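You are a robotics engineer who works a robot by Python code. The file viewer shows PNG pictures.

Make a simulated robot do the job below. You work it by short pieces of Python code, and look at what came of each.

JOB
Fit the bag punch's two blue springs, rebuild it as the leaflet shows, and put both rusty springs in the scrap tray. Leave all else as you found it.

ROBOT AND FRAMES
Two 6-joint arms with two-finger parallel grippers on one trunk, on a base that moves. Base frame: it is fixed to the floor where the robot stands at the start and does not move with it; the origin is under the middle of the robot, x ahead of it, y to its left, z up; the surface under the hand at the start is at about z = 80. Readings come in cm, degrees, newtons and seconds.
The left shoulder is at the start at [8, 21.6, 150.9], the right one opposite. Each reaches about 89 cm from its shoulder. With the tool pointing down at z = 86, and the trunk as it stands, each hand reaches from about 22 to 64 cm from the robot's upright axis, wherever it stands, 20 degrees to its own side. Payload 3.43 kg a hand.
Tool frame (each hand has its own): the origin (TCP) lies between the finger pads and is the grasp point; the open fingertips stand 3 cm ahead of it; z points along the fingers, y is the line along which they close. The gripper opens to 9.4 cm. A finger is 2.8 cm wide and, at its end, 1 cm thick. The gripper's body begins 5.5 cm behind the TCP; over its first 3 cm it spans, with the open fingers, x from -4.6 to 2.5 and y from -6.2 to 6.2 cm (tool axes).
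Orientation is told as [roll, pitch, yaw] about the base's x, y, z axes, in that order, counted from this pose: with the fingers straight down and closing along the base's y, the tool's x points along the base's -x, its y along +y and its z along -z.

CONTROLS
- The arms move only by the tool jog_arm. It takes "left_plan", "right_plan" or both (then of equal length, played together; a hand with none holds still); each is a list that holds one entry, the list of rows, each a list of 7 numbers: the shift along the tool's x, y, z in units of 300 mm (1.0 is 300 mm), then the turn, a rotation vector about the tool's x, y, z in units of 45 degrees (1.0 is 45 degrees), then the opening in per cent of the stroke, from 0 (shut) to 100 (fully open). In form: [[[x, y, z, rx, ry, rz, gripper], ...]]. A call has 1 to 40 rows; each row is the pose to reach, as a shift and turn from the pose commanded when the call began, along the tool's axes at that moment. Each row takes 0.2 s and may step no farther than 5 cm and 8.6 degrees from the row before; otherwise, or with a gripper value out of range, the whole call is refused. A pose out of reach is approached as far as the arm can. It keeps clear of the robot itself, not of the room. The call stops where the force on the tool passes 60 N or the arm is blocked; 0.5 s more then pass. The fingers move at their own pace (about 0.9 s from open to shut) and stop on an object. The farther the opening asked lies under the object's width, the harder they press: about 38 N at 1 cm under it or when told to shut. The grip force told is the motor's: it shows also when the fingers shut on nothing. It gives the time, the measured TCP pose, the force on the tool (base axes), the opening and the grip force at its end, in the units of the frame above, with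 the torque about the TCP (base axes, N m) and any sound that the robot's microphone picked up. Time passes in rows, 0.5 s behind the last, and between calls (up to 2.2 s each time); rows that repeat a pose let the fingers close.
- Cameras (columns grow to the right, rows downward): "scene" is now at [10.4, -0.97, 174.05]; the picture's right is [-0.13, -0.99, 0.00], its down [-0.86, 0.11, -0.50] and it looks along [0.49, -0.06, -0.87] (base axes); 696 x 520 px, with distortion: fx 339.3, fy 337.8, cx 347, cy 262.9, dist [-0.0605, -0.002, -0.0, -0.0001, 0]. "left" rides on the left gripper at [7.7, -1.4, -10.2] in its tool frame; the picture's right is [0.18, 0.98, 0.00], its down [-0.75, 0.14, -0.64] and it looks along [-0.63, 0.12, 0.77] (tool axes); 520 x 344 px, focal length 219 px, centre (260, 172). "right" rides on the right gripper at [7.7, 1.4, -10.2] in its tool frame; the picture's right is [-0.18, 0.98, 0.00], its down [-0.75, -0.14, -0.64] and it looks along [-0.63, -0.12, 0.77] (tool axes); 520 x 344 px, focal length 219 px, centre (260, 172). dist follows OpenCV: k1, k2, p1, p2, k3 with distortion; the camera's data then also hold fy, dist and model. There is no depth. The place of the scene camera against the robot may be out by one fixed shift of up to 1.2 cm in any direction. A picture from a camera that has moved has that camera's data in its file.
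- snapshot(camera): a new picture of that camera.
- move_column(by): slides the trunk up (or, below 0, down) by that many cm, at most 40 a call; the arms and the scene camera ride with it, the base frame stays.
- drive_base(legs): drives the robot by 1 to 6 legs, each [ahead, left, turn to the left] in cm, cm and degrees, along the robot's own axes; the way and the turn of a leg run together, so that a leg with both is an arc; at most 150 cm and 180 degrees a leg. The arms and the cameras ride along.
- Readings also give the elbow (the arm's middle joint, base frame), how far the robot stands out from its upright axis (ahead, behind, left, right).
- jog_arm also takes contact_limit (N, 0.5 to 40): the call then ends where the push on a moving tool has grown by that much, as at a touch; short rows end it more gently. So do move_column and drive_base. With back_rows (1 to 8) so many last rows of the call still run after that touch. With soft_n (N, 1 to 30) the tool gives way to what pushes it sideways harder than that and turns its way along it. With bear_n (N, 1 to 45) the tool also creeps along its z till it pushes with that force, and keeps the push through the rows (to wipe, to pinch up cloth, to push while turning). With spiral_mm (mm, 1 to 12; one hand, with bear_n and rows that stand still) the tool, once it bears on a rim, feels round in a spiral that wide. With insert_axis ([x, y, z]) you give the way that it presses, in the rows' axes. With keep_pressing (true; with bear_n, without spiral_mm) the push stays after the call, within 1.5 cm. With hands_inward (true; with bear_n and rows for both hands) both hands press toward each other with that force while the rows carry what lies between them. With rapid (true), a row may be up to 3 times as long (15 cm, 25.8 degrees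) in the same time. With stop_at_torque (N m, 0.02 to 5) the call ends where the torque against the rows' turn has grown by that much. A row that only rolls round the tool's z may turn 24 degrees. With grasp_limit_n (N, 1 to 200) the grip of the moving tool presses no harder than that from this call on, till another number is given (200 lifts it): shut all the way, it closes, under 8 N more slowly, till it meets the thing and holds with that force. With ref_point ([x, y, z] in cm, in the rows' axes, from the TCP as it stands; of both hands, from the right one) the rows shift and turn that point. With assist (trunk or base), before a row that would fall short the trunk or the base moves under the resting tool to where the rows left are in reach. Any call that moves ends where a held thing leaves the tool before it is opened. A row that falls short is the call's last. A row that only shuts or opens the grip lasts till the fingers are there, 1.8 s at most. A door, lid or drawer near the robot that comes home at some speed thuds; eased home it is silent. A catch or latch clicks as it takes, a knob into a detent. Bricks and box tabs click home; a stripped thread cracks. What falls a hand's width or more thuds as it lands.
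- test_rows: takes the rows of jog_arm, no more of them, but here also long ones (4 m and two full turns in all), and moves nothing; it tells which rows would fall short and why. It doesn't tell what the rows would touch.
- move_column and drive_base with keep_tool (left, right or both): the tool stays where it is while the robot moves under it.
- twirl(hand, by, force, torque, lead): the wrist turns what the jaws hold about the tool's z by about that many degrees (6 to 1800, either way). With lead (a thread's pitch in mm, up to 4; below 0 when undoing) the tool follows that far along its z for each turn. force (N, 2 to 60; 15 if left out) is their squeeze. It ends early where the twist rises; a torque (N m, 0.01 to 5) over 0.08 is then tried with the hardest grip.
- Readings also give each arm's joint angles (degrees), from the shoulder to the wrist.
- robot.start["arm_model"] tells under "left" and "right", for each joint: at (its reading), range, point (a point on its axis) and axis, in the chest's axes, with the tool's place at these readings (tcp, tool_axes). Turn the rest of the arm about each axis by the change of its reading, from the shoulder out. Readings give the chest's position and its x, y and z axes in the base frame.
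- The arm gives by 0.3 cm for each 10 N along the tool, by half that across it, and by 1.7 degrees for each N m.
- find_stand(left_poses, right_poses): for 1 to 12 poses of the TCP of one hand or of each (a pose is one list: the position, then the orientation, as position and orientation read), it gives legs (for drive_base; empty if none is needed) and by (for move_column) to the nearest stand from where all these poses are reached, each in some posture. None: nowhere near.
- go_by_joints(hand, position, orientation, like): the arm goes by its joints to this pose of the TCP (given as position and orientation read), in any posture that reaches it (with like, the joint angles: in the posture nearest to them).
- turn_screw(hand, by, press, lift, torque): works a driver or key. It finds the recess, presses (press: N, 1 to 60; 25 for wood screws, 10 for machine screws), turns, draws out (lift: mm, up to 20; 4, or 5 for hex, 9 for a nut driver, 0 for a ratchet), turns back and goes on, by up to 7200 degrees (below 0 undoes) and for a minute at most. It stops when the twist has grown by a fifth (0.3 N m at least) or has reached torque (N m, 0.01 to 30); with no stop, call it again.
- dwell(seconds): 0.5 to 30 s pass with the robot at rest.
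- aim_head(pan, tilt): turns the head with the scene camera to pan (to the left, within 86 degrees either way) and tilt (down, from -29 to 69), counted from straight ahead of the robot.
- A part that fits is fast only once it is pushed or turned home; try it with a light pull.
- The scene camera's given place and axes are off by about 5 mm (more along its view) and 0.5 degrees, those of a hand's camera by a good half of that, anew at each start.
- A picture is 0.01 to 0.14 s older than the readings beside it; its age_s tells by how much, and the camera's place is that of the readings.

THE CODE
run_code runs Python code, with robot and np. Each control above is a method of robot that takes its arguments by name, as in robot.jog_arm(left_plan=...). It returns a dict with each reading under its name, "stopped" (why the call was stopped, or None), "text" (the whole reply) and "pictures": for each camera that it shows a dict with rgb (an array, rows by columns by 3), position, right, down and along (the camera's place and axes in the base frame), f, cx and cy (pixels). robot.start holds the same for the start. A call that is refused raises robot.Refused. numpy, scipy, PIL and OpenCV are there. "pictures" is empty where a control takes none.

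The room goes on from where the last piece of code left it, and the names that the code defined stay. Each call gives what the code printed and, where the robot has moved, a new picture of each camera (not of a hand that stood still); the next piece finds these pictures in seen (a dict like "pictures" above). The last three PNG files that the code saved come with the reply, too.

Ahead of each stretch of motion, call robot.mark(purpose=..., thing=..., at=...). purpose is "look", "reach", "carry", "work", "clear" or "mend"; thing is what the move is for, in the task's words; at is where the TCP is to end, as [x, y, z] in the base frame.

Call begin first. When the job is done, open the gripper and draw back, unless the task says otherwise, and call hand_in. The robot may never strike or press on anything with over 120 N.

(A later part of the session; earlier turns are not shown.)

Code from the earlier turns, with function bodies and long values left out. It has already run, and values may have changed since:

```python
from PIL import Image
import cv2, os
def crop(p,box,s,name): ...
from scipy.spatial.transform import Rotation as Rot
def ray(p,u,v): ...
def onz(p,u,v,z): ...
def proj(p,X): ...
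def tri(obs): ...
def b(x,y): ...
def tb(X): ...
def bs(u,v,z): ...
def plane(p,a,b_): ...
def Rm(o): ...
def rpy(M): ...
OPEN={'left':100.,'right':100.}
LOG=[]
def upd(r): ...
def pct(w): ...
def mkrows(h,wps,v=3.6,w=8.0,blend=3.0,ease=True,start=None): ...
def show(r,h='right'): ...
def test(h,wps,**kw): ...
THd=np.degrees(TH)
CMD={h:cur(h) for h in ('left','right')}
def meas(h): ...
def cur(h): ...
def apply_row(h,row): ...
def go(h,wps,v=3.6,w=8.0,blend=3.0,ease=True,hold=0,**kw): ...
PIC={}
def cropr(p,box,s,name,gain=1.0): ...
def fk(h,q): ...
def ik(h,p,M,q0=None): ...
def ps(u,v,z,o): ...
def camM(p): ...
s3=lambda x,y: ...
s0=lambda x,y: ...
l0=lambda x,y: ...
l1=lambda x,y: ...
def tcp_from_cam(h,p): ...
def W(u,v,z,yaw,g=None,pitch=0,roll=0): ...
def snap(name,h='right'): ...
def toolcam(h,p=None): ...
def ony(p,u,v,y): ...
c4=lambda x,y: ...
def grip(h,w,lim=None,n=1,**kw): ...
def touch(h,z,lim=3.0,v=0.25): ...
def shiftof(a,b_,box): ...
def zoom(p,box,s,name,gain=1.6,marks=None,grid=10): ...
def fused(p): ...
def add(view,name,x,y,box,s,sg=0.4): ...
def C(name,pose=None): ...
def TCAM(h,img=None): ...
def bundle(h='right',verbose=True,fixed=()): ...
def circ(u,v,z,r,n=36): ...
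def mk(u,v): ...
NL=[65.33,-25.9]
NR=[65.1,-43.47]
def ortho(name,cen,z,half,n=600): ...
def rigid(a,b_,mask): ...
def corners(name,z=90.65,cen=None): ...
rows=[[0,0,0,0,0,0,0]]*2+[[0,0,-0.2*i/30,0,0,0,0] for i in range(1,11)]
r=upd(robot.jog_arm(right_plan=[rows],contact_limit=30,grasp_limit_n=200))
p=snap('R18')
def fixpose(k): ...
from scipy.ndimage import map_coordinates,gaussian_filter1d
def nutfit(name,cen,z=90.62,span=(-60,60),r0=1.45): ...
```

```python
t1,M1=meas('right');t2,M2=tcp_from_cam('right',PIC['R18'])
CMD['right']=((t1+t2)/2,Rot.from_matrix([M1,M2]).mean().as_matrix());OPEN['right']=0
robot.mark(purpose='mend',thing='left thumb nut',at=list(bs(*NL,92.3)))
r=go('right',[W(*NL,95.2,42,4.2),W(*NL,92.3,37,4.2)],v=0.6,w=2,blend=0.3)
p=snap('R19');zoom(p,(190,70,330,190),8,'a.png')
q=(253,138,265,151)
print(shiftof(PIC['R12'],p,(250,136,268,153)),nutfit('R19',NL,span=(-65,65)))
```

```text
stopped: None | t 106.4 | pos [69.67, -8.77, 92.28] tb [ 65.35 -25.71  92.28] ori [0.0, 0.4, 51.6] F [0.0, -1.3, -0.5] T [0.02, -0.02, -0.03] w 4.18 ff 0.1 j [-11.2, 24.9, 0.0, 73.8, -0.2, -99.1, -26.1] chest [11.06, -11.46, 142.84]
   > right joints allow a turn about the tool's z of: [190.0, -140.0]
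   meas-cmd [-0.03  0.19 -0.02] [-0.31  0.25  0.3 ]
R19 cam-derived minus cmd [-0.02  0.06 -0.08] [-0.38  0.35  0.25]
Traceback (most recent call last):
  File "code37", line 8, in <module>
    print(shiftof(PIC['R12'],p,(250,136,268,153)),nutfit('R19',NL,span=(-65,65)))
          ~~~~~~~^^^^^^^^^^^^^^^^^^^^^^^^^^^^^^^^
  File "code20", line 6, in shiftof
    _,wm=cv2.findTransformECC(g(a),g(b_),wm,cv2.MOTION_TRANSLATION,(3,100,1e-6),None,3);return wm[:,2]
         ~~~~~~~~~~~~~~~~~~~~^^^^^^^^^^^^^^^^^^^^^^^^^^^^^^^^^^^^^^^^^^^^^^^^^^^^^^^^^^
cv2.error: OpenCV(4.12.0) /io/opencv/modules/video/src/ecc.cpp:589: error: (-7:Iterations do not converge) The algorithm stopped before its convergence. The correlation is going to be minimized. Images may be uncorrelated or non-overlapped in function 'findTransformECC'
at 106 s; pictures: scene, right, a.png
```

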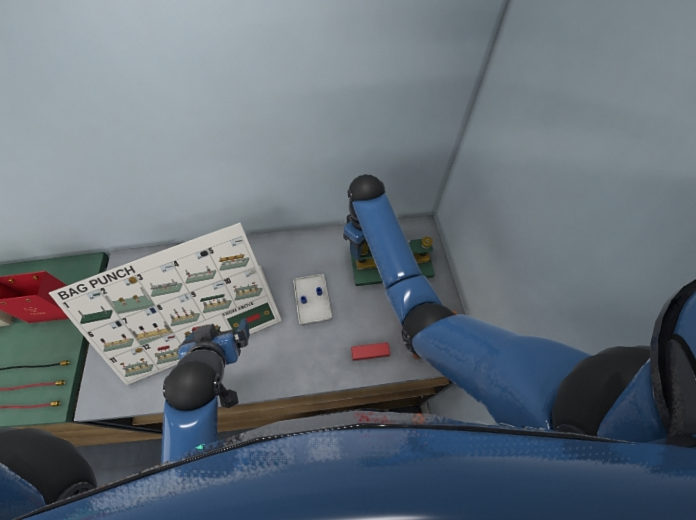

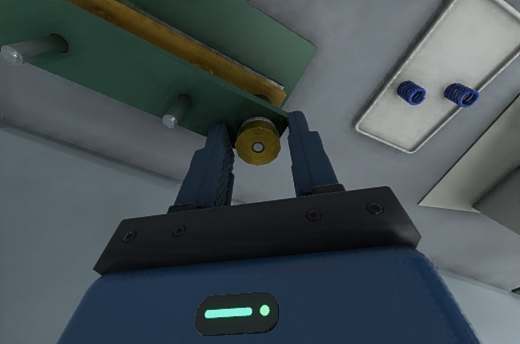

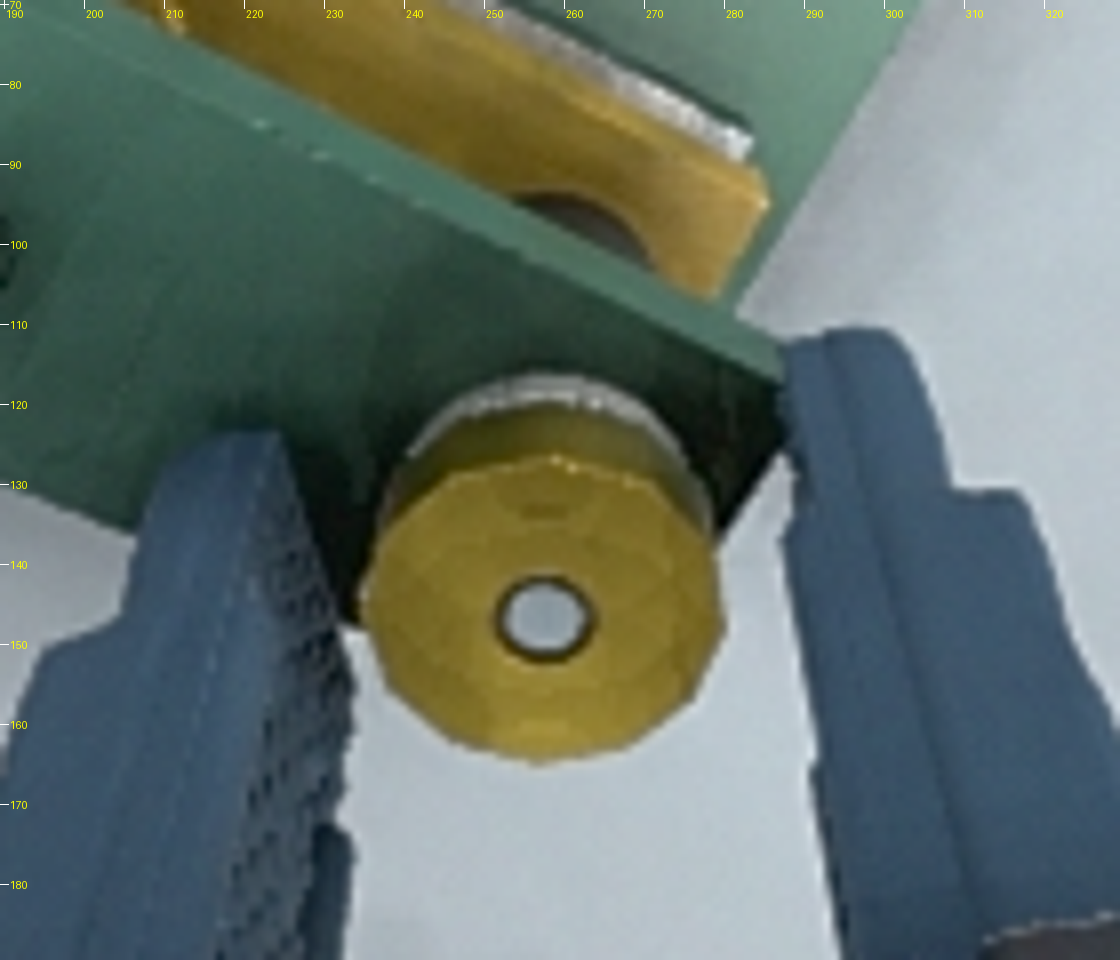

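```python
off=onz(TCAM('right'),190+546/8-.5,70+619/8-.5,1.65);print(off,nutfit('R19',NL,span=(-65,65)))
dx,dy=off[0]/30,off[1]/30
robot.mark(purpose='work',thing='left thumb nut',at=list(bs(*NL,92.3)))
rows=[[dx,dy,0,0,0,0,0]]*4+[[dx,dy,0,0,0,2*i/45,0] for i in range(1,9)]
r=upd(robot.jog_arm(right_plan=[rows],grasp_limit_n=200));LOG.append(r);show(r);OPEN['right']=0
if r['stopped'] is None: apply_row('right',rows[-1])
p=snap('R20');zoom(p,(190,70,330,190),8,'a.png');print(nutfit('R20',NL,span=(-40,40)))
```

```text
[-0.03 -0.07  1.65] (np.float64(0.011566073751806976), np.float64(23.5))
stopped: None | t 110.1 | pos [69.73, -8.9, 92.16] tb [ 65.37 -25.85  92.16] ori [0.0, -0.1, 36.2] F [0.2, -0.9, 4.5] T [0.15, 0.08, 0.53] w 2.78 ff 37.7 j [-11.1, 24.7, 0.0, 74.2, 0.0, -98.9, -11.0] chest [11.03, -11.47, 142.85]
   > right joints allow a turn about the tool's z of: [180.0, -160.0]
R20 cam-derived minus cmd [-0.15  0.02 -0.09] [-0.15  0.11  1.01]
(np.float64(0.008819817961435397), np.float64(24.0))
at 110 s; pictures: scene, right, a.png
```

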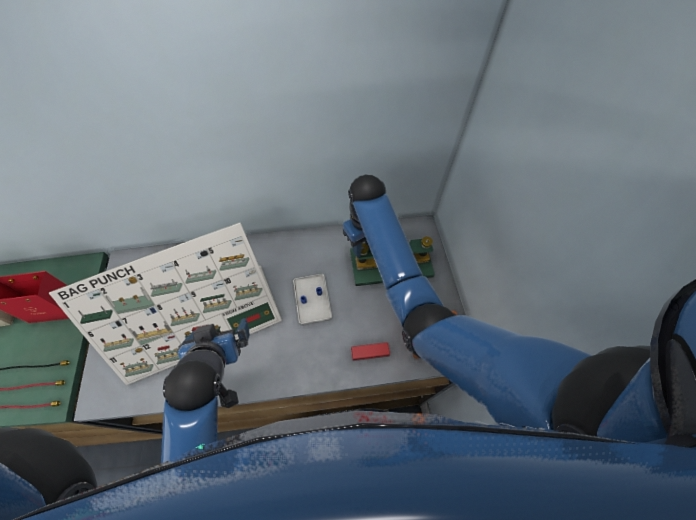

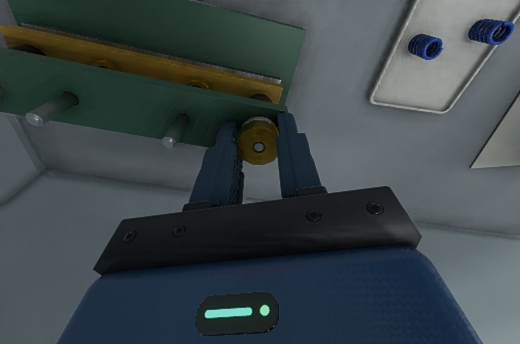

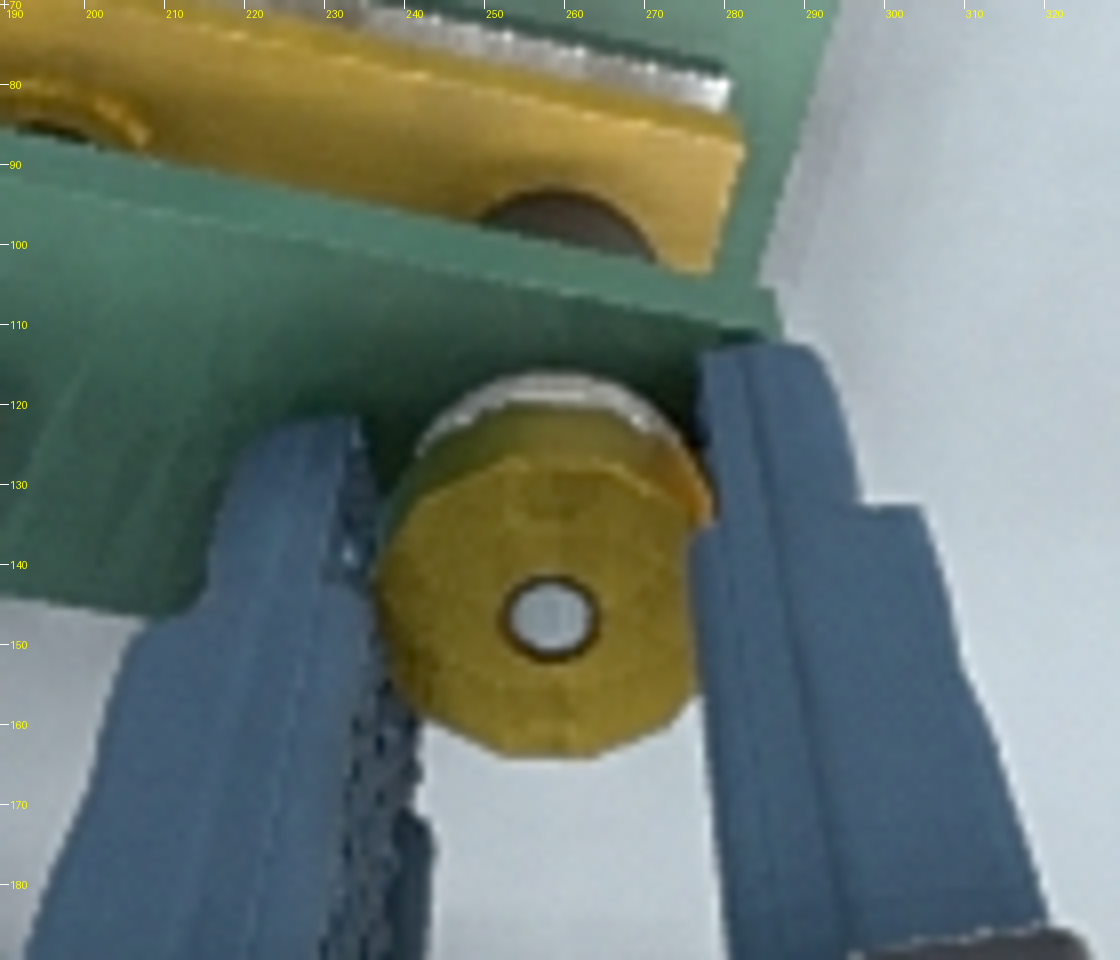

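```python
robot.mark(purpose='clear',thing='left thumb nut',at=list(bs(*NL,96)))
r=grip('right',4.2)
robot.mark(purpose='reach',thing='right thumb nut',at=list(bs(*NR,92.3)))
r=go('right',[W(*NL,96.6,21,4.4),W(*NR,96.8,-75.7,4.6),W(*NR,95.6,-75.7,4.6)],blend=1.2)
p=snap('R21');zoom(p,(190,50,330,170),8,'a.png');print(nutfit('R21',NR,span=(-65,65)))
```

```text
stopped: None | t 110.9 | pos [69.82, -8.83, 92.13] tb [ 65.48 -25.8   92.13] ori [0.0, 0.0, 35.3] F [0.4, -0.4, 1.5] T [0.0, 0.01, 0.04] w 4.22 ff 0.0 j [-11.1, 24.7, 0.0, 74.0, 0.0, -98.8, -10.0] chest [11.05, -11.47, 142.84]
   > right joints allow a turn about the tool's z of: [180.0, -160.0]
stopped: None | t 114.9 | pos [73.86, -26.02, 95.38] tb [ 65.14 -43.46  95.38] ori [-0.3, -0.1, -61.1] F [0.8, 0.2, 1.2] T [-0.01, -0.02, 0.0] w 4.58 ff 0.0 j [9.1, 24.5, 0.0, 80.2, -0.1, -105.0, 66.3] chest [11.07, -11.47, 142.84]
   > right joints allow a turn about the tool's z of: [100.0, -230.0]
   meas-cmd [ 0.04  0.02 -0.22] [-0.23  0.21  0.3 ]
R21 cam-derived minus cmd [ 0.11  0.09 -0.12] [-0.02  0.45  0.29]
(np.float64(0.07245166564202664), np.float64(10.5))
at 115 s; pictures: scene, right, a.png
```

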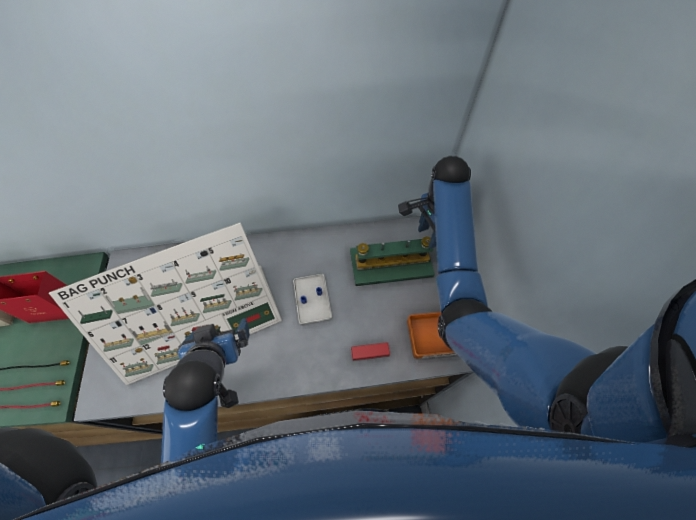

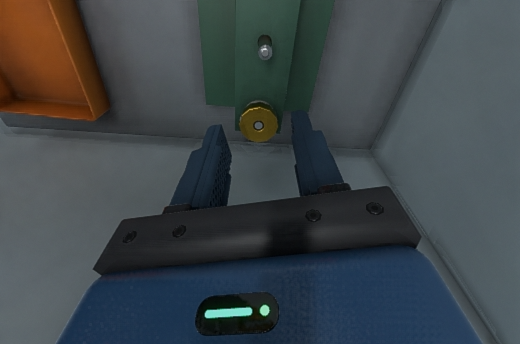

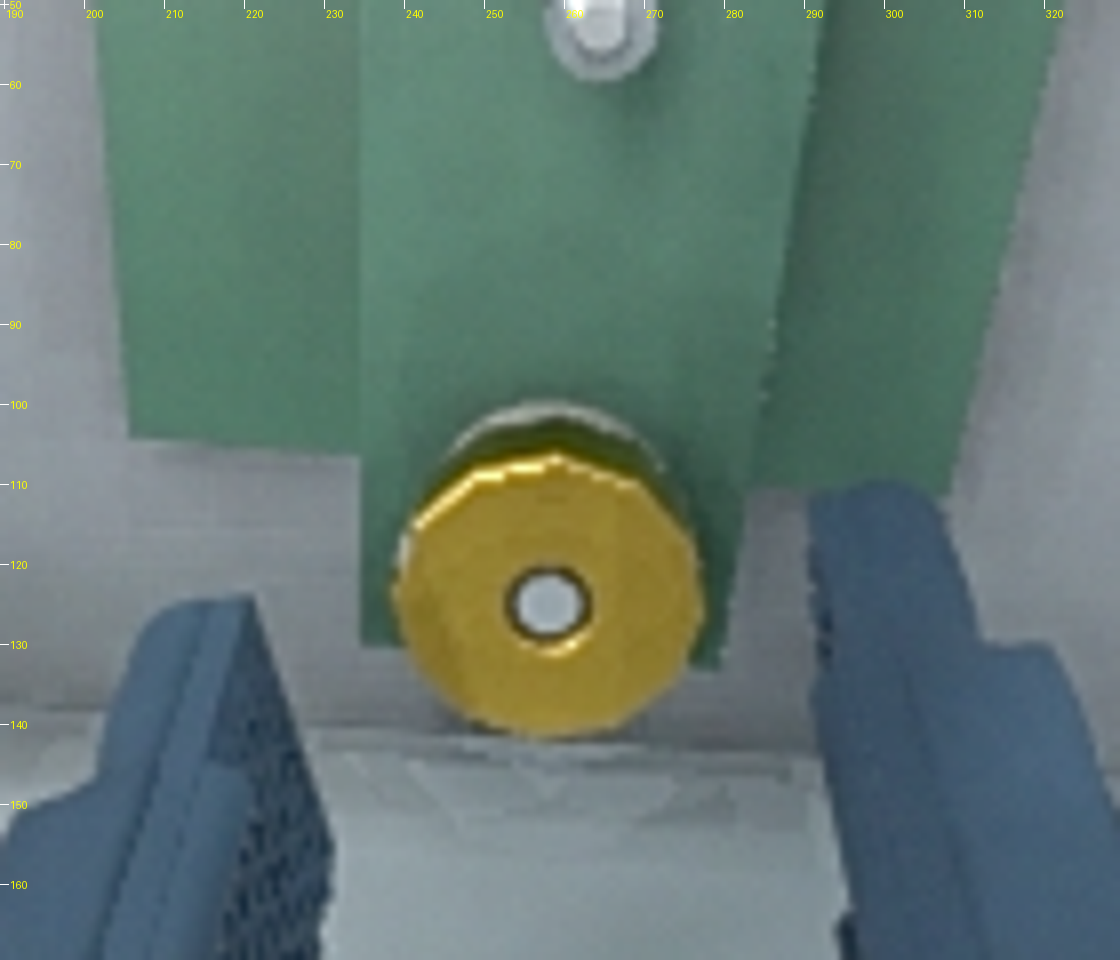

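```python
bx=(190,50)
add('R21','studR',548,603,bx,8);add('R21','baseFR',130,438,bx,8);add('R21','topFR',360,643,bx,8)
bundle()
off=onz(TCAM('right'),190+548/8-.5,50+603/8-.5,95.45-90.6);print(off)
t,M=CMD['right'];q=tb(t+M@np.array([off[0],off[1],0]));print(q)
NRc=[float(q[0]),float(q[1])]
r=go('right',[W(*NRc,92.4,-75.7,4.2)],v=1.5)
p=snap('R22');zoom(p,(190,70,330,190),8,'a.png');print(nutfit('R22',NR,span=(-65,65)))
```

```text
cal [-0.003, 0.174, -0.12, 0.086, 0.051, 0.208, -0.01, 0.008] sd [0.05, 0.04, 0.06, 0.14, 0.15, 0.12, 0.01, 0.05] chi2 30.5 n 45
  studR [ 65.09 -43.56  90.53] [0.05 0.08 0.12]
  baseFR [ 59.08 -46.12  81.39] [0.05 0.06 0.11]
  topFR [ 63.11 -45.12  88.75] [0.05 0.08 0.12]
  corner [ 81.74 -52.63  78.98] [0.62 0.58 0.76]
  pinR [ 65.17 -38.21  91.73] [0.31 0.32 0.39]
  studL [ 65.31 -25.91  90.64] [0.18 0.05 0.32]
  baseFL [ 59.47 -23.12  80.6 ] [0.06 0.09 0.68]
  pinL [ 65.27 -31.2   91.75] [0.23 0.1  0.34]
  topFL [ 63.54 -24.29  88.42] [0.18 0.1  0.5 ]
[-0.13 -0.1   4.85]
[ 65.04 -43.62  95.6 ]
stopped: None | t 116.1 | pos [73.84, -26.1, 92.1] tb [ 65.11 -43.53  92.1 ] ori [0.0, 0.0, -61.1] F [0.6, -0.3, -0.3] T [-0.01, 0.03, -0.05] w 4.2 ff 0.0 j [9.2, 23.7, 0.0, 75.7, -0.1, -99.5, 66.1] chest [11.05, -11.46, 142.84]
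   > right joints allow a turn about the tool's z of: [100.0, -230.0]
   meas-cmd [ 0.04  0.11 -0.3 ] [-0.  -0.   0.3]
R22 cam-derived minus cmd [ 0.05  0.03 -0.06] [-0.03  0.15  0.25]
(np.float64(0.027915833992632335), np.float64(28.25))
at 116 s; pictures: scene, right, a.png
```

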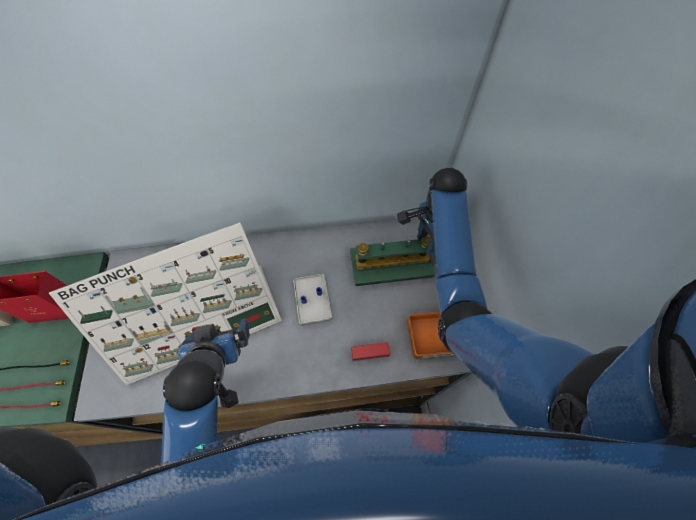

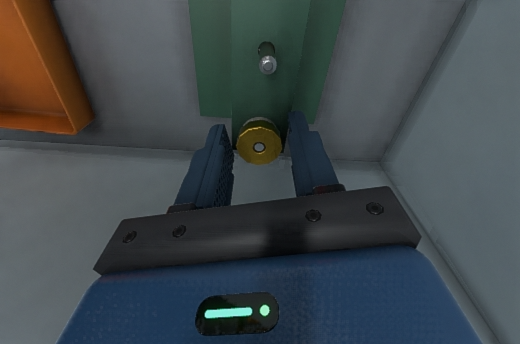

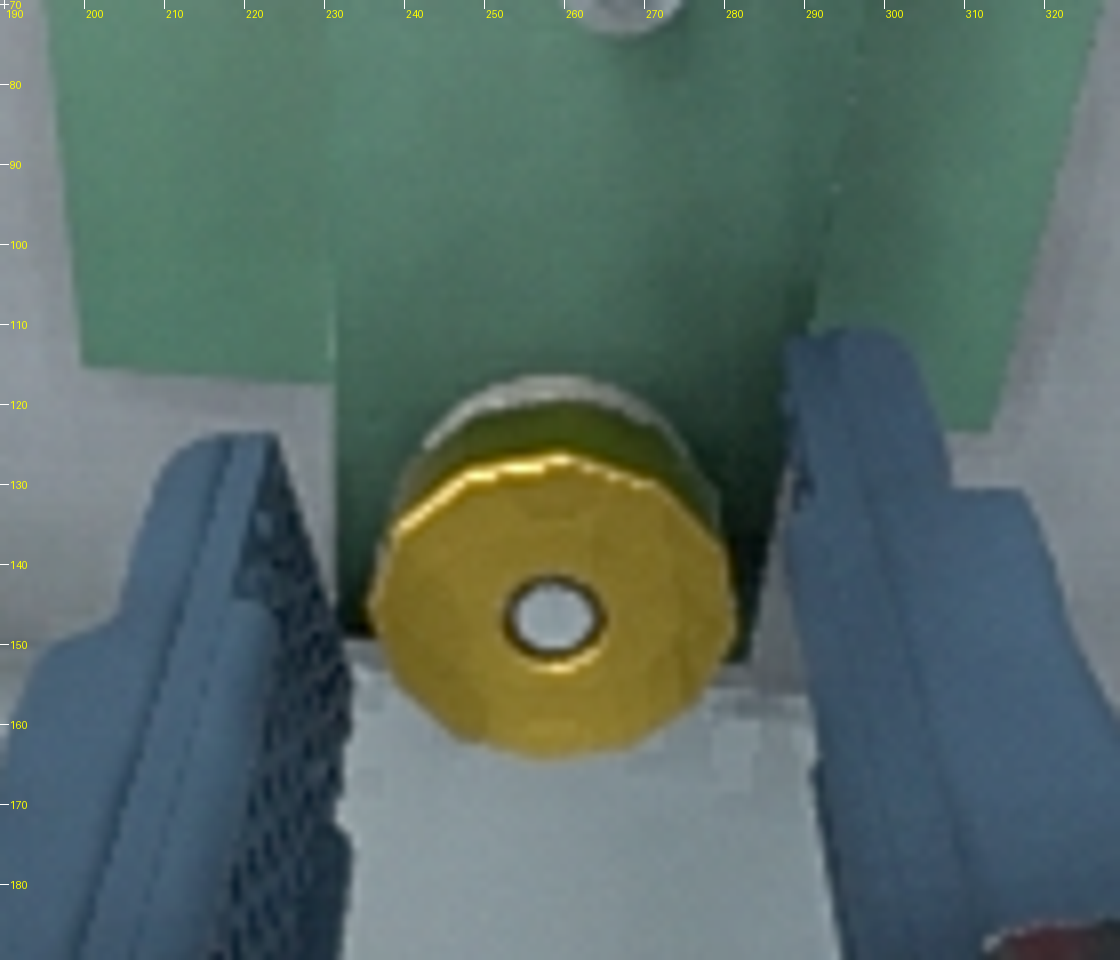

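```python
robot.mark(purpose='work',thing='right thumb nut',at=list(bs(*NRc,94.0)))
r=grip('right',0,30)
rows=[[0,0,-0.15*i/30,0,0,0,0] for i in range(1,12)]
r=upd(robot.jog_arm(right_plan=[rows],contact_limit=7));LOG.append(r);show(r)
if r['stopped']:
    rows=[[0,0,-0.15*i/30,0,0,0,0] for i in range(1,11)]
    r=upd(robot.jog_arm(right_plan=[rows],contact_limit=20,grasp_limit_n=200));LOG.append(r);show(r)
if r['stopped'] is None: apply_row('right',rows[-1])
p=snap('R23');zoom(p,(190,70,330,190),8,'a.png')
```

```text
stopped: None | t 117.3 | pos [73.86, -26.08, 92.11] tb [ 65.13 -43.52  92.11] ori [0.0, 0.0, -61.1] F [-1.1, -0.4, 0.1] T [0.0, -0.02, -0.03] w 2.79 ff 27.2 j [9.2, 23.8, 0.0, 75.6, -0.1, -99.5, 66.1] chest [11.05, -11.46, 142.84]
   > right joints allow a turn about the tool's z of: [100.0, -230.0]
stopped: stopped in row 4 (right hand): the force on the tool changed by as much as was asked; the commanded pose now lies on the row's line, as far along as the tool got | t 118.5 | pos [73.86, -26.08, 92.11] tb [ 65.13 -43.52  92.11] ori [-0.1, -0.1, -61.0] F [0.2, 0.5, -0.5] T [0.06, -0.14, 0.07] w 2.79 ff 26.8 j [9.2, 23.6, 0.0, 75.9, -0.1, -99.6, 66.0] chest [11.32, -11.59, 142.87]
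   > right joints allow a turn about the tool's z of: [100.0, -230.0]
   > stopped in row 4 (right hand): the force on the tool changed by as much as was asked; the commanded pose now lies on the row's line, as far along as the tool got
stopped: stopped in row 8 (right hand): the force on the tool changed by as much as was asked; the commanded pose now lies on the row's line, as far along as the tool got | t 120.6 | pos [73.87, -26.09, 92.12] tb [ 65.14 -43.53  92.12] ori [-0.1, 0.1, -61.2] F [1.2, 1.6, -3.4] T [-0.04, -0.07, 0.04] w 2.76 ff 37.7 j [9.2, 23.7, 0.0, 75.9, -0.1, -99.8, 66.1] chest [11.26, -11.52, 142.82]
   > right joints allow a turn about the tool's z of: [100.0, -230.0]
   > stopped in row 8 (right hand): the force on the tool changed by as much as was asked; the commanded pose now lies on the row's line, as far along as the tool got
R23 cam-derived minus cmd [ 0.08  0.04 -0.04] [0.01 0.32 0.33]
at 121 s; pictures: scene, right, a.png
```

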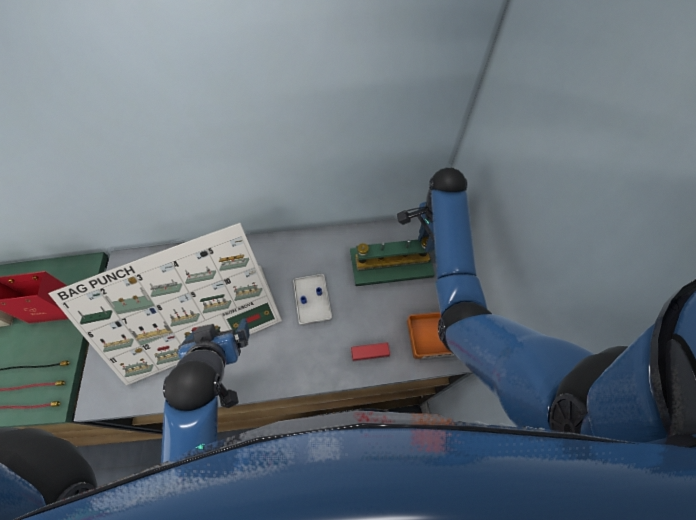

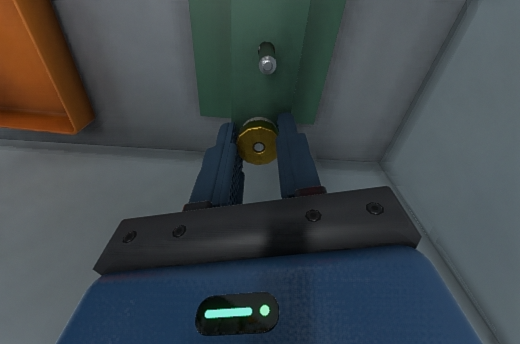

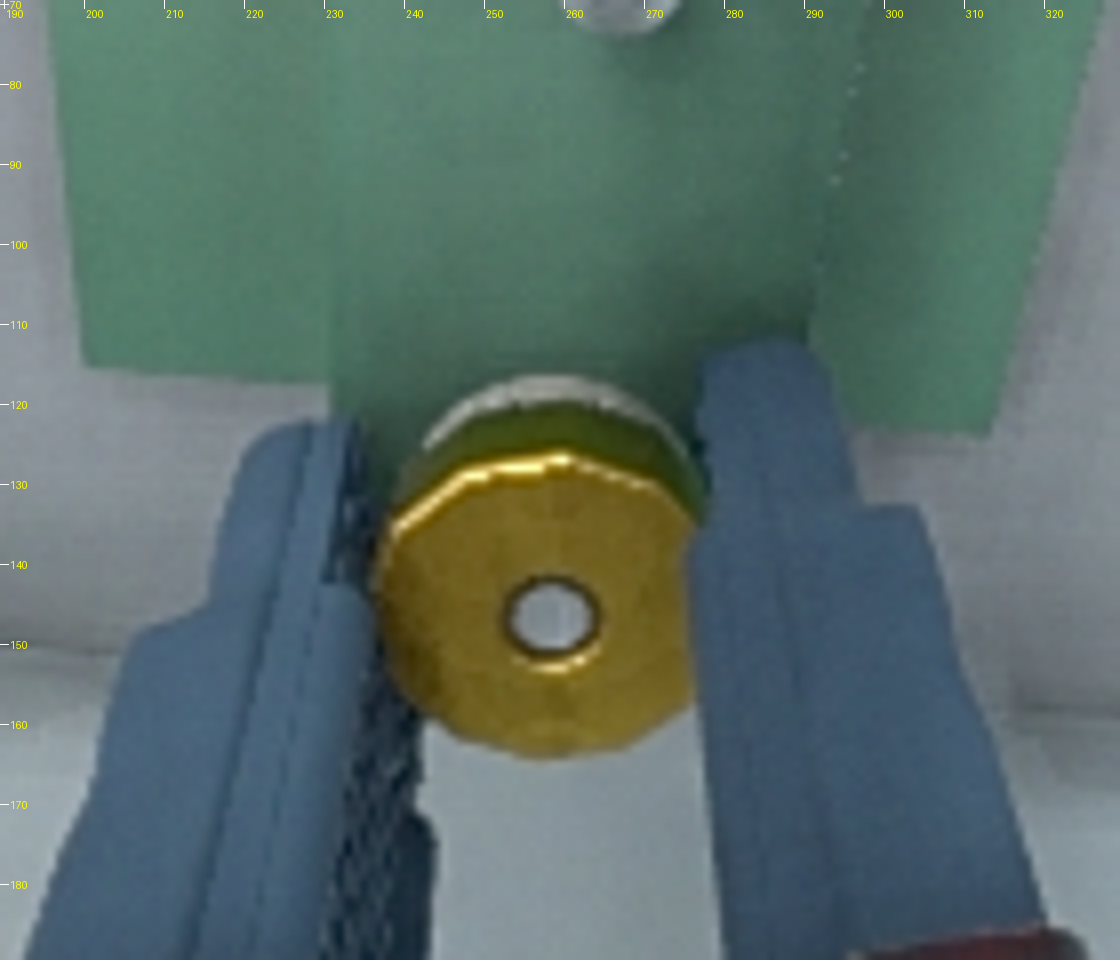

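```python
rows=[[0,0,0.08/30,0,0,0,0]]*2+[[0,0,0.08/30,0,0,-1.0*i/45,0] for i in range(1,13)]
r=upd(robot.jog_arm(right_plan=[rows],stop_at_torque=0.3,grasp_limit_n=25));LOG.append(r);show(r)
p=snap('R24');fixpose('R24');zoom(p,(190,70,330,190),8,'a.png');print(nutfit('R23',NR,span=(-40,40)),nutfit('R24',NR,span=(-40,40)))
```

```text
stopped: None | t 124.5 | pos [73.99, -26.09, 92.23] tb [ 65.25 -43.56  92.23] ori [-0.2, 0.0, -49.7] F [2.1, 1.1, -0.2] T [-0.03, -0.01, -0.26] w 2.73 ff 20.6 j [9.2, 23.7, 0.0, 75.9, -0.2, -99.6, 54.8] chest [11.16, -11.49, 142.93]
   > right joints allow a turn about the tool's z of: [110.0, -220.0]
R24 cam-derived minus cmd [ 0.11  0.16 -0.16] [-0.12  0.09 11.51]
(np.float64(0.013050791965114163), np.float64(28.0)) (np.float64(0.01608044038793924), np.float64(5.5))
at 124 s; pictures: scene, right, a.png
```

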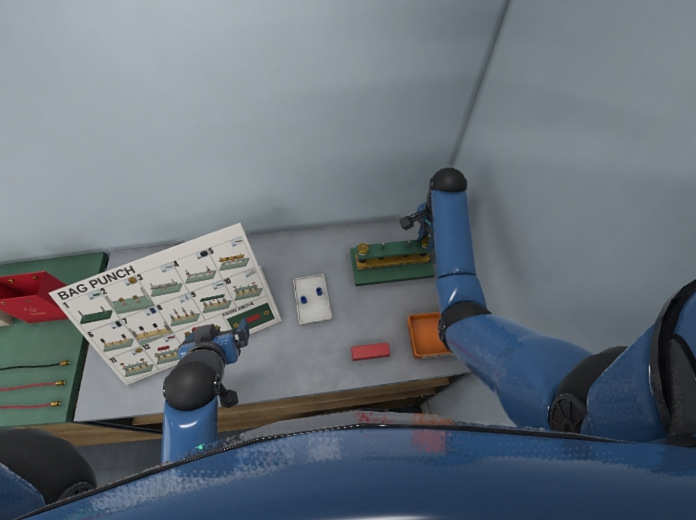

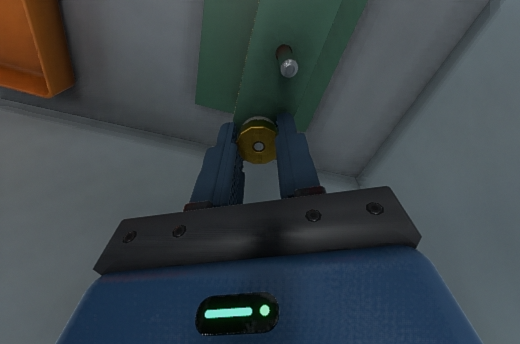

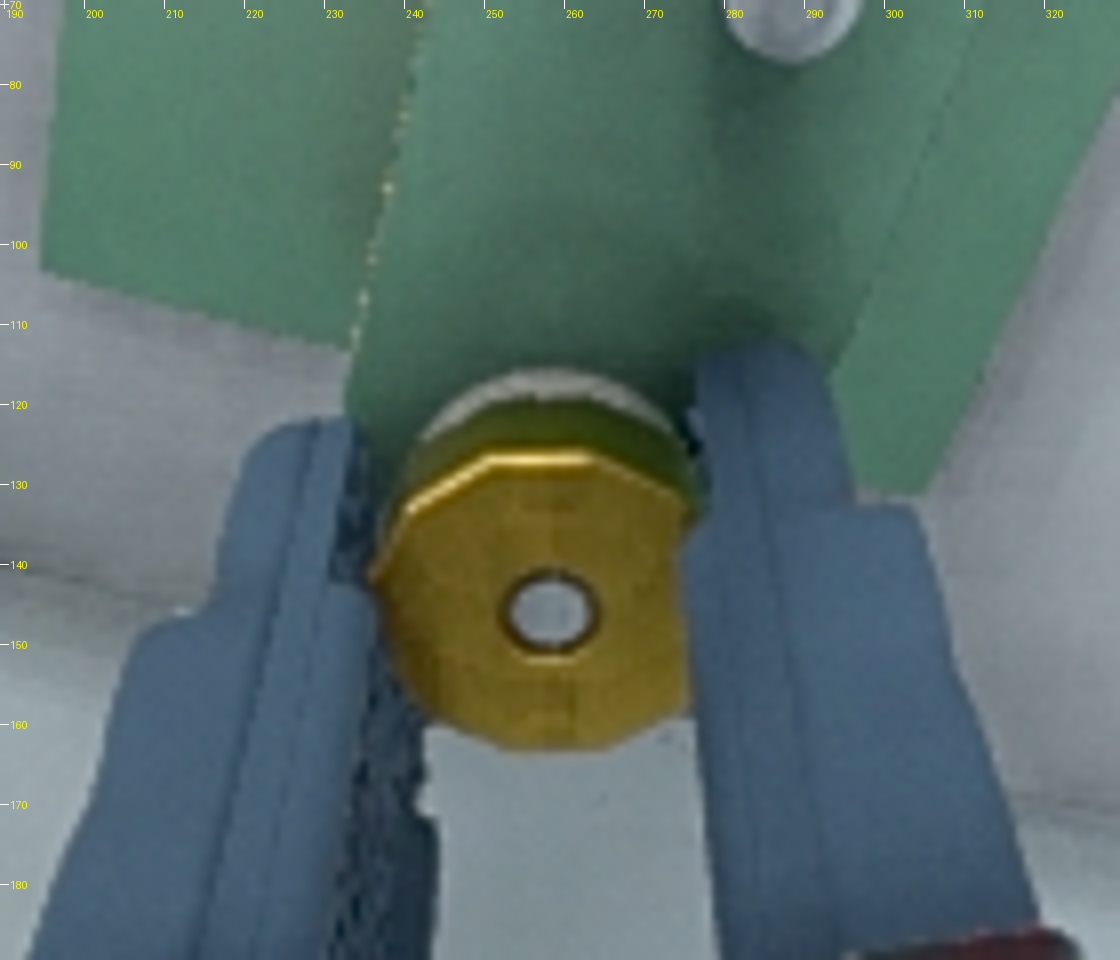

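```python
def polyfit12(name,cen,z=90.6,r0=1.47):
    c=C(name);az=np.degrees(np.arctan2(*(np.array(cen)-tb(c['position'])[:2])[::-1]))
    im=ortho(name,cen,z,2.0,500).copy()
    for a in range(0,360,30):
        x=250-np.sin(np.radians(a))*1.75*125;y=250-np.cos(np.radians(a))*1.75*125;cv2.circle(im,(int(x),int(y)),3,(255,0,0),-1)
    return im
Image.fromarray(np.hstack([polyfit12(k,[65.09,-43.56]) for k in('R22','R23','R24')])).save('a.png')
Image.fromarray(np.hstack([polyfit12(k,[65.31,-25.91]) for k in('R10','R11','R19')])).save('b.png')
for k in ('R22','R23','R24'): print(k,rpy(fused(PIC[k])[1]),[np.round(nutfit(k,[65.09,-43.56],span=s),3) for s in((-30,30),(-25,40),(-40,25))])
```

```text
R22 [ -0.06   0.02 -61.18] [array([ 0.01, 27.75]), array([ 0.01, 27.25]), array([0.01, 0.  ])]
R23 [ -0.15   0.1  -61.19] [array([ 0.01, 27.25]), array([ 0.01, 26.5 ]), array([ 0.01, 29.25])]
R24 [ -0.17  -0.02 -49.8 ] [array([0.01, 5.75]), array([0.01, 5.75]), array([0.01, 6.  ])]
at 124 s; pictures: a.png, b.png
```

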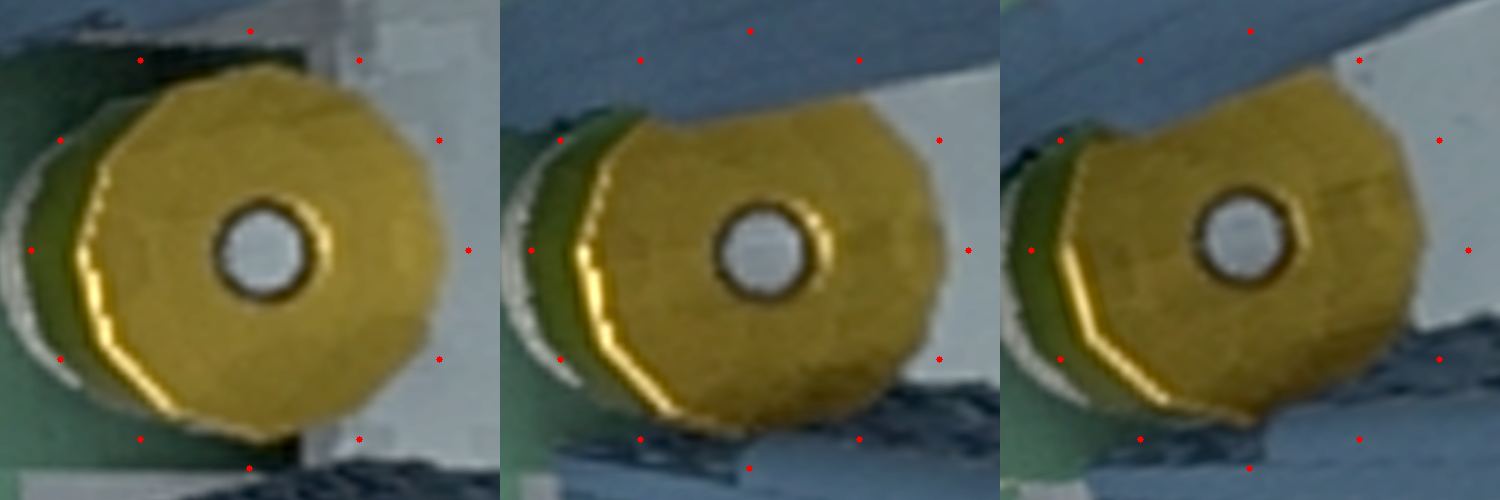

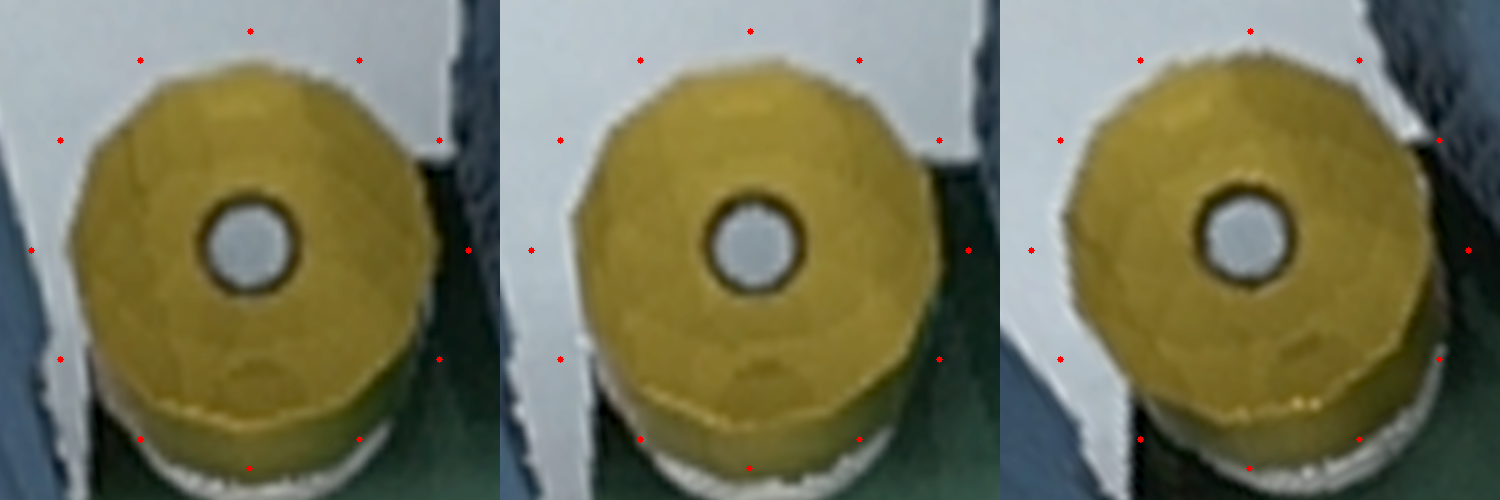

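```python
c=C('R22')
for uv in [(100,147),(340,159),(382,160)]: print('wall foot',tb(onz(c,*uv,79.9)))
t1,M1=meas('right')
CMD['right']=(bs(*NRc,92.35),Rm([0,0,-49.3-0.3]));OPEN['right']=0
r=grip('right',4.0)
r=go('right',[W(*NRc,92.35,-103.7,4.0)],w=8.3)
p=snap('R25');fixpose('R25');print(onz(TCAM('right'),258.6,146.5,1.6))
zoom(p,(190,70,330,190),8,'a.png')
```

```text
wall foot [ 45.79 -52.06  79.9 ]
wall foot [ 76.   -51.88  79.9 ]
wall foot [ 81.46 -51.68  79.9 ]
stopped: None | t 125.2 | pos [73.88, -26.24, 92.32] tb [ 65.11 -43.68  92.32] ori [-0.1, -0.1, -49.3] F [0.2, 0.8, -0.6] T [0.02, 0.03, 0.01] w 4.02 ff 0.1 j [9.2, 23.6, 0.0, 76.1, -0.2, -99.7, 54.3] chest [11.25, -11.66, 142.88]
   > right joints allow a turn about the tool's z of: [110.0, -220.0]
stopped: None | t 127.0 | pos [73.93, -26.03, 92.36] tb [ 65.21 -43.48  92.36] ori [-0.3, -0.2, -89.1] F [-0.4, -0.3, 0.2] T [-0.01, 0.02, -0.02] w 4.02 ff 0.0 j [9.2, 23.9, 0.0, 75.5, -0.1, -99.7, 94.2] chest [11.29, -11.64, 142.88]
   > right joints allow a turn about the tool's z of: [70.0, -260.0]
   meas-cmd [0.13 0.18 0.01] [-0.2  0.3  0.3]
R25 cam-derived minus cmd [-0.02  0.18 -0.14] [-0.04  0.23  0.2 ]
[ 0.02 -0.    1.6 ]
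at 127 s; pictures: scene, right, a.png
```

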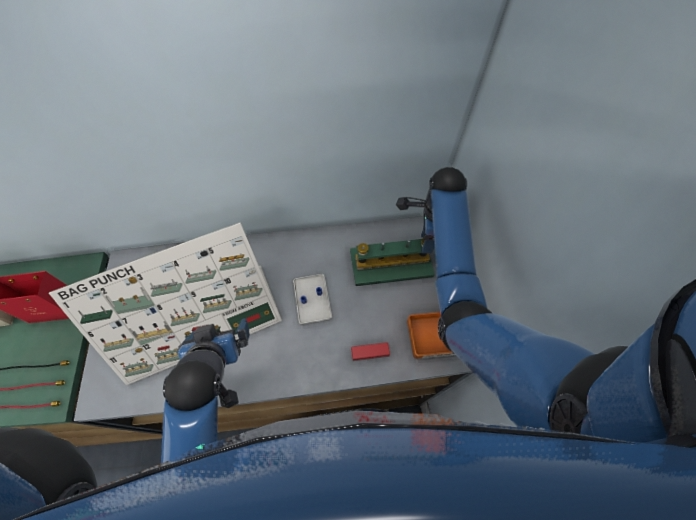

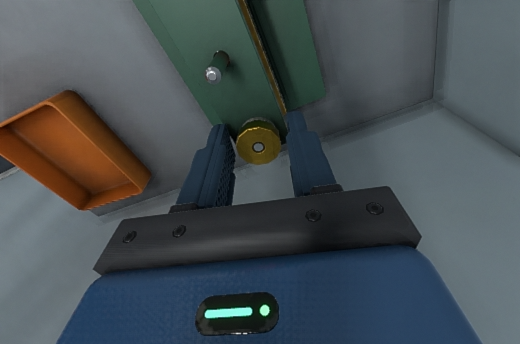

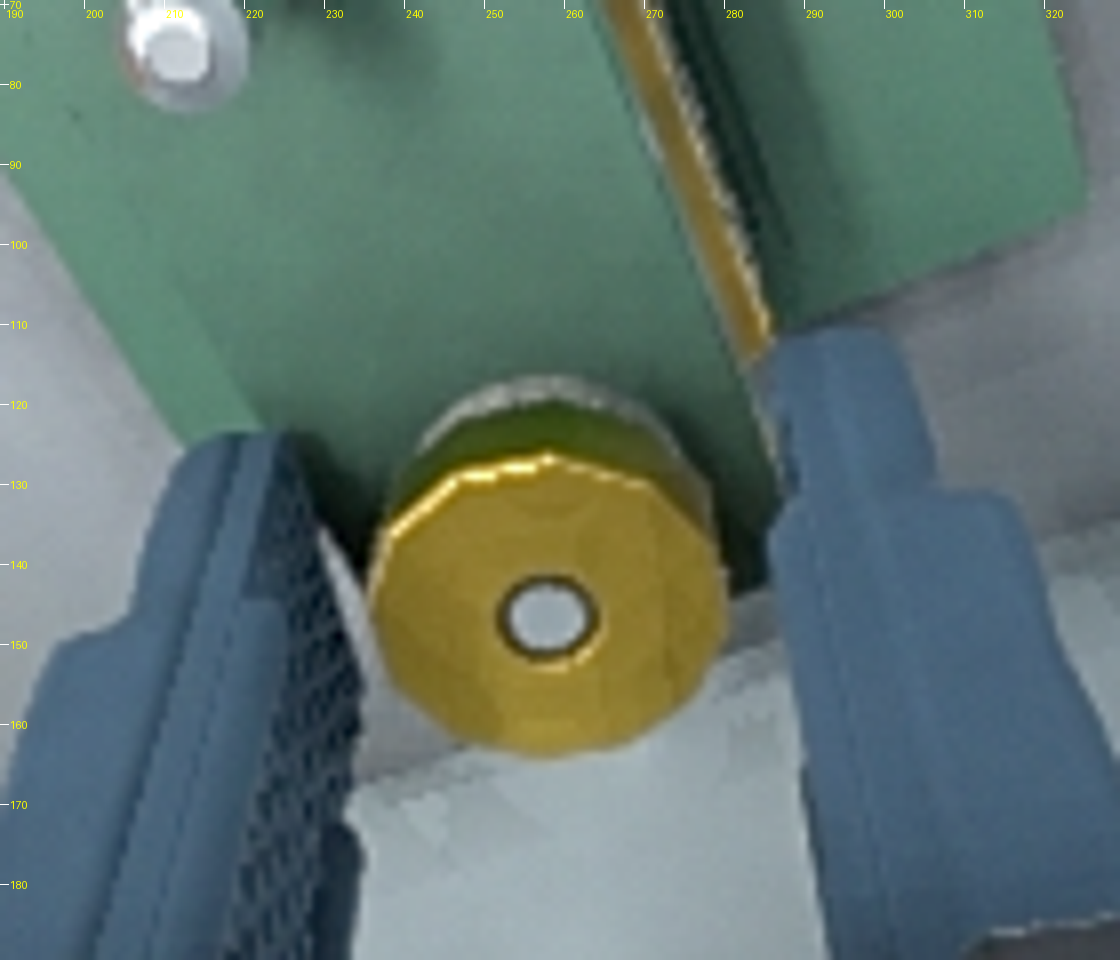

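```python
robot.mark(purpose='work',thing='right thumb nut',at=list(bs(*NRc,92.35)))
dy=-0.05/30
rows=[[0,dy,0,0,0,-1.5/45,0]]*4+[[0,dy,0,0,0,-(1.5+2*i)/45,0] for i in range(1,11)]
r=upd(robot.jog_arm(right_plan=[rows],grasp_limit_n=200));LOG.append(r);show(r);OPEN['right']=0
if r['stopped'] is None: apply_row('right',rows[-1])
p=snap('R26');zoom(p,(190,70,330,190),8,'a.png')
```

```text
stopped: None | t 130.1 | pos [73.84, -26.04, 92.48] tb [ 65.12 -43.47  92.48] ori [-0.1, -0.2, -68.1] F [2.6, 0.0, 1.4] T [-0.06, 0.13, -0.21] w 2.79 ff 38.0 j [9.1, 23.7, 0.0, 76.1, -0.3, -99.8, 73.1] chest [11.19, -11.63, 142.89]
   > right joints allow a turn about the tool's z of: [100.0, -240.0]
R26 cam-derived minus cmd [0.12 0.04 0.02] [-0.16  0.07 -0.22]
at 130 s; pictures: scene, right, a.png
```

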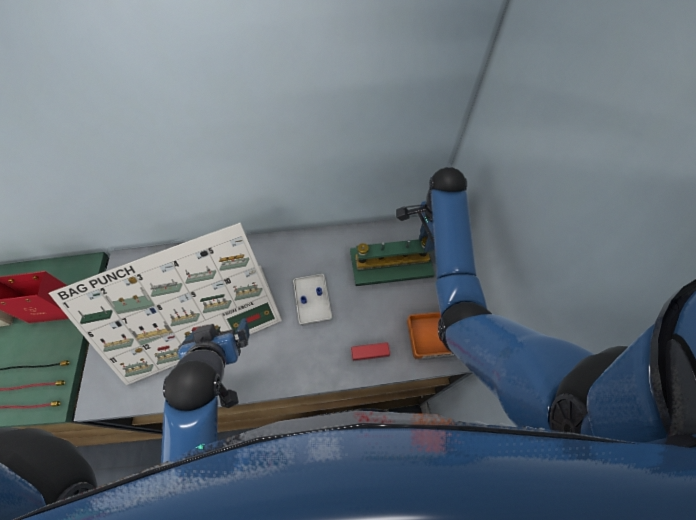

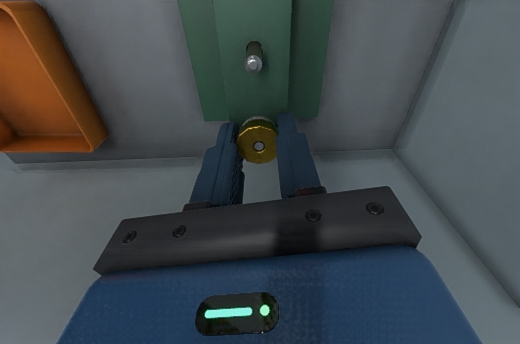

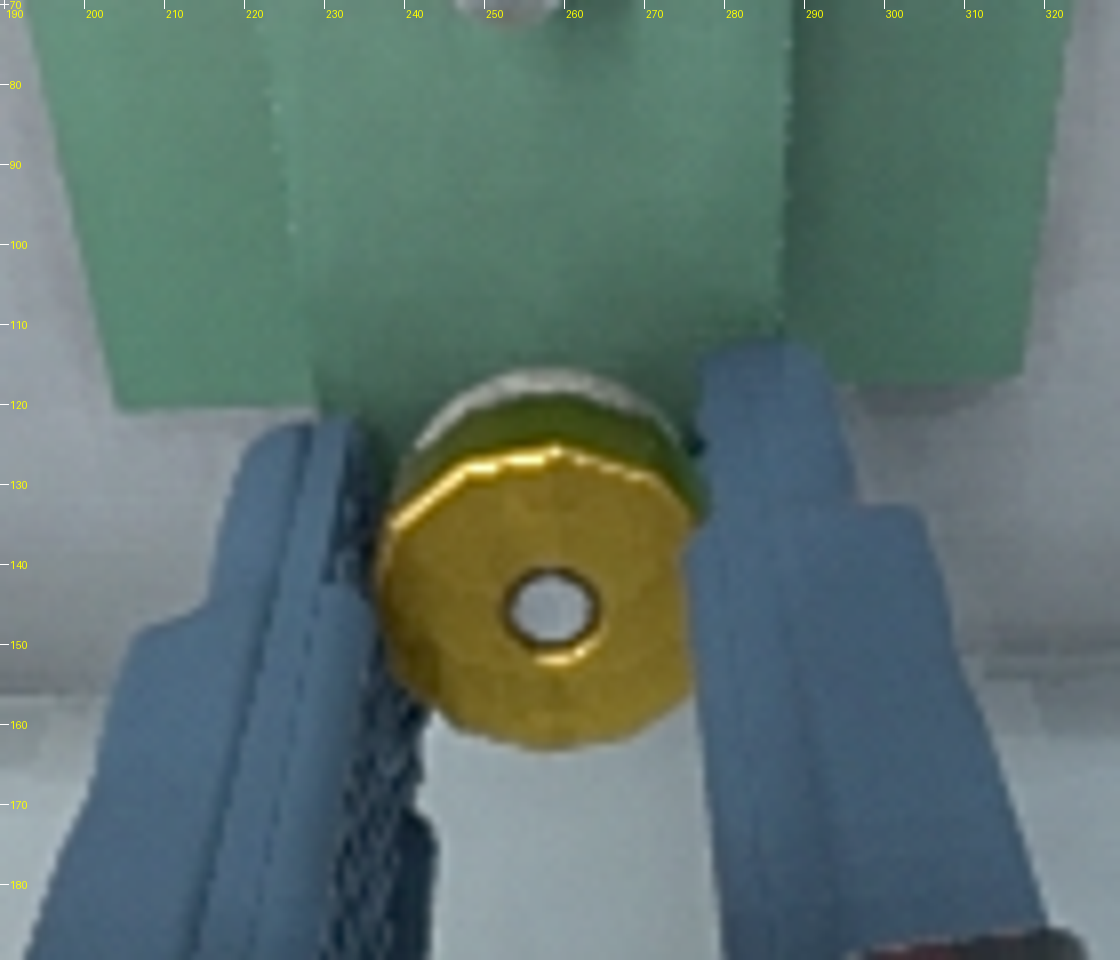

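```python
rows=[[0,0,-0.15*min(1,i/3)/30,0,0,-2.5*i/45,0] for i in range(1,9)]
r=upd(robot.jog_arm(right_plan=[rows],stop_at_torque=0.45));LOG.append(r);show(r)
if r['stopped'] is None: apply_row('right',rows[-1])
p=snap('R27');zoom(p,(190,70,330,190),8,'a.png')
```

```text
stopped: None | t 131.9 | pos [73.86, -26.03, 92.48] tb [ 65.14 -43.47  92.48] ori [-0.1, -0.3, -48.1] F [3.8, 0.4, -3.7] T [0.03, -0.01, -0.16] w 2.79 ff 38.0 j [9.1, 23.6, 0.0, 76.4, -0.3, -99.8, 53.2] chest [11.24, -11.45, 142.93]
   > right joints allow a turn about the tool's z of: [120.0, -220.0]
R27 cam-derived minus cmd [ 0.1   0.04 -0.09] [-0.18  0.04 -0.23]
at 132 s; pictures: scene, right, a.png
```

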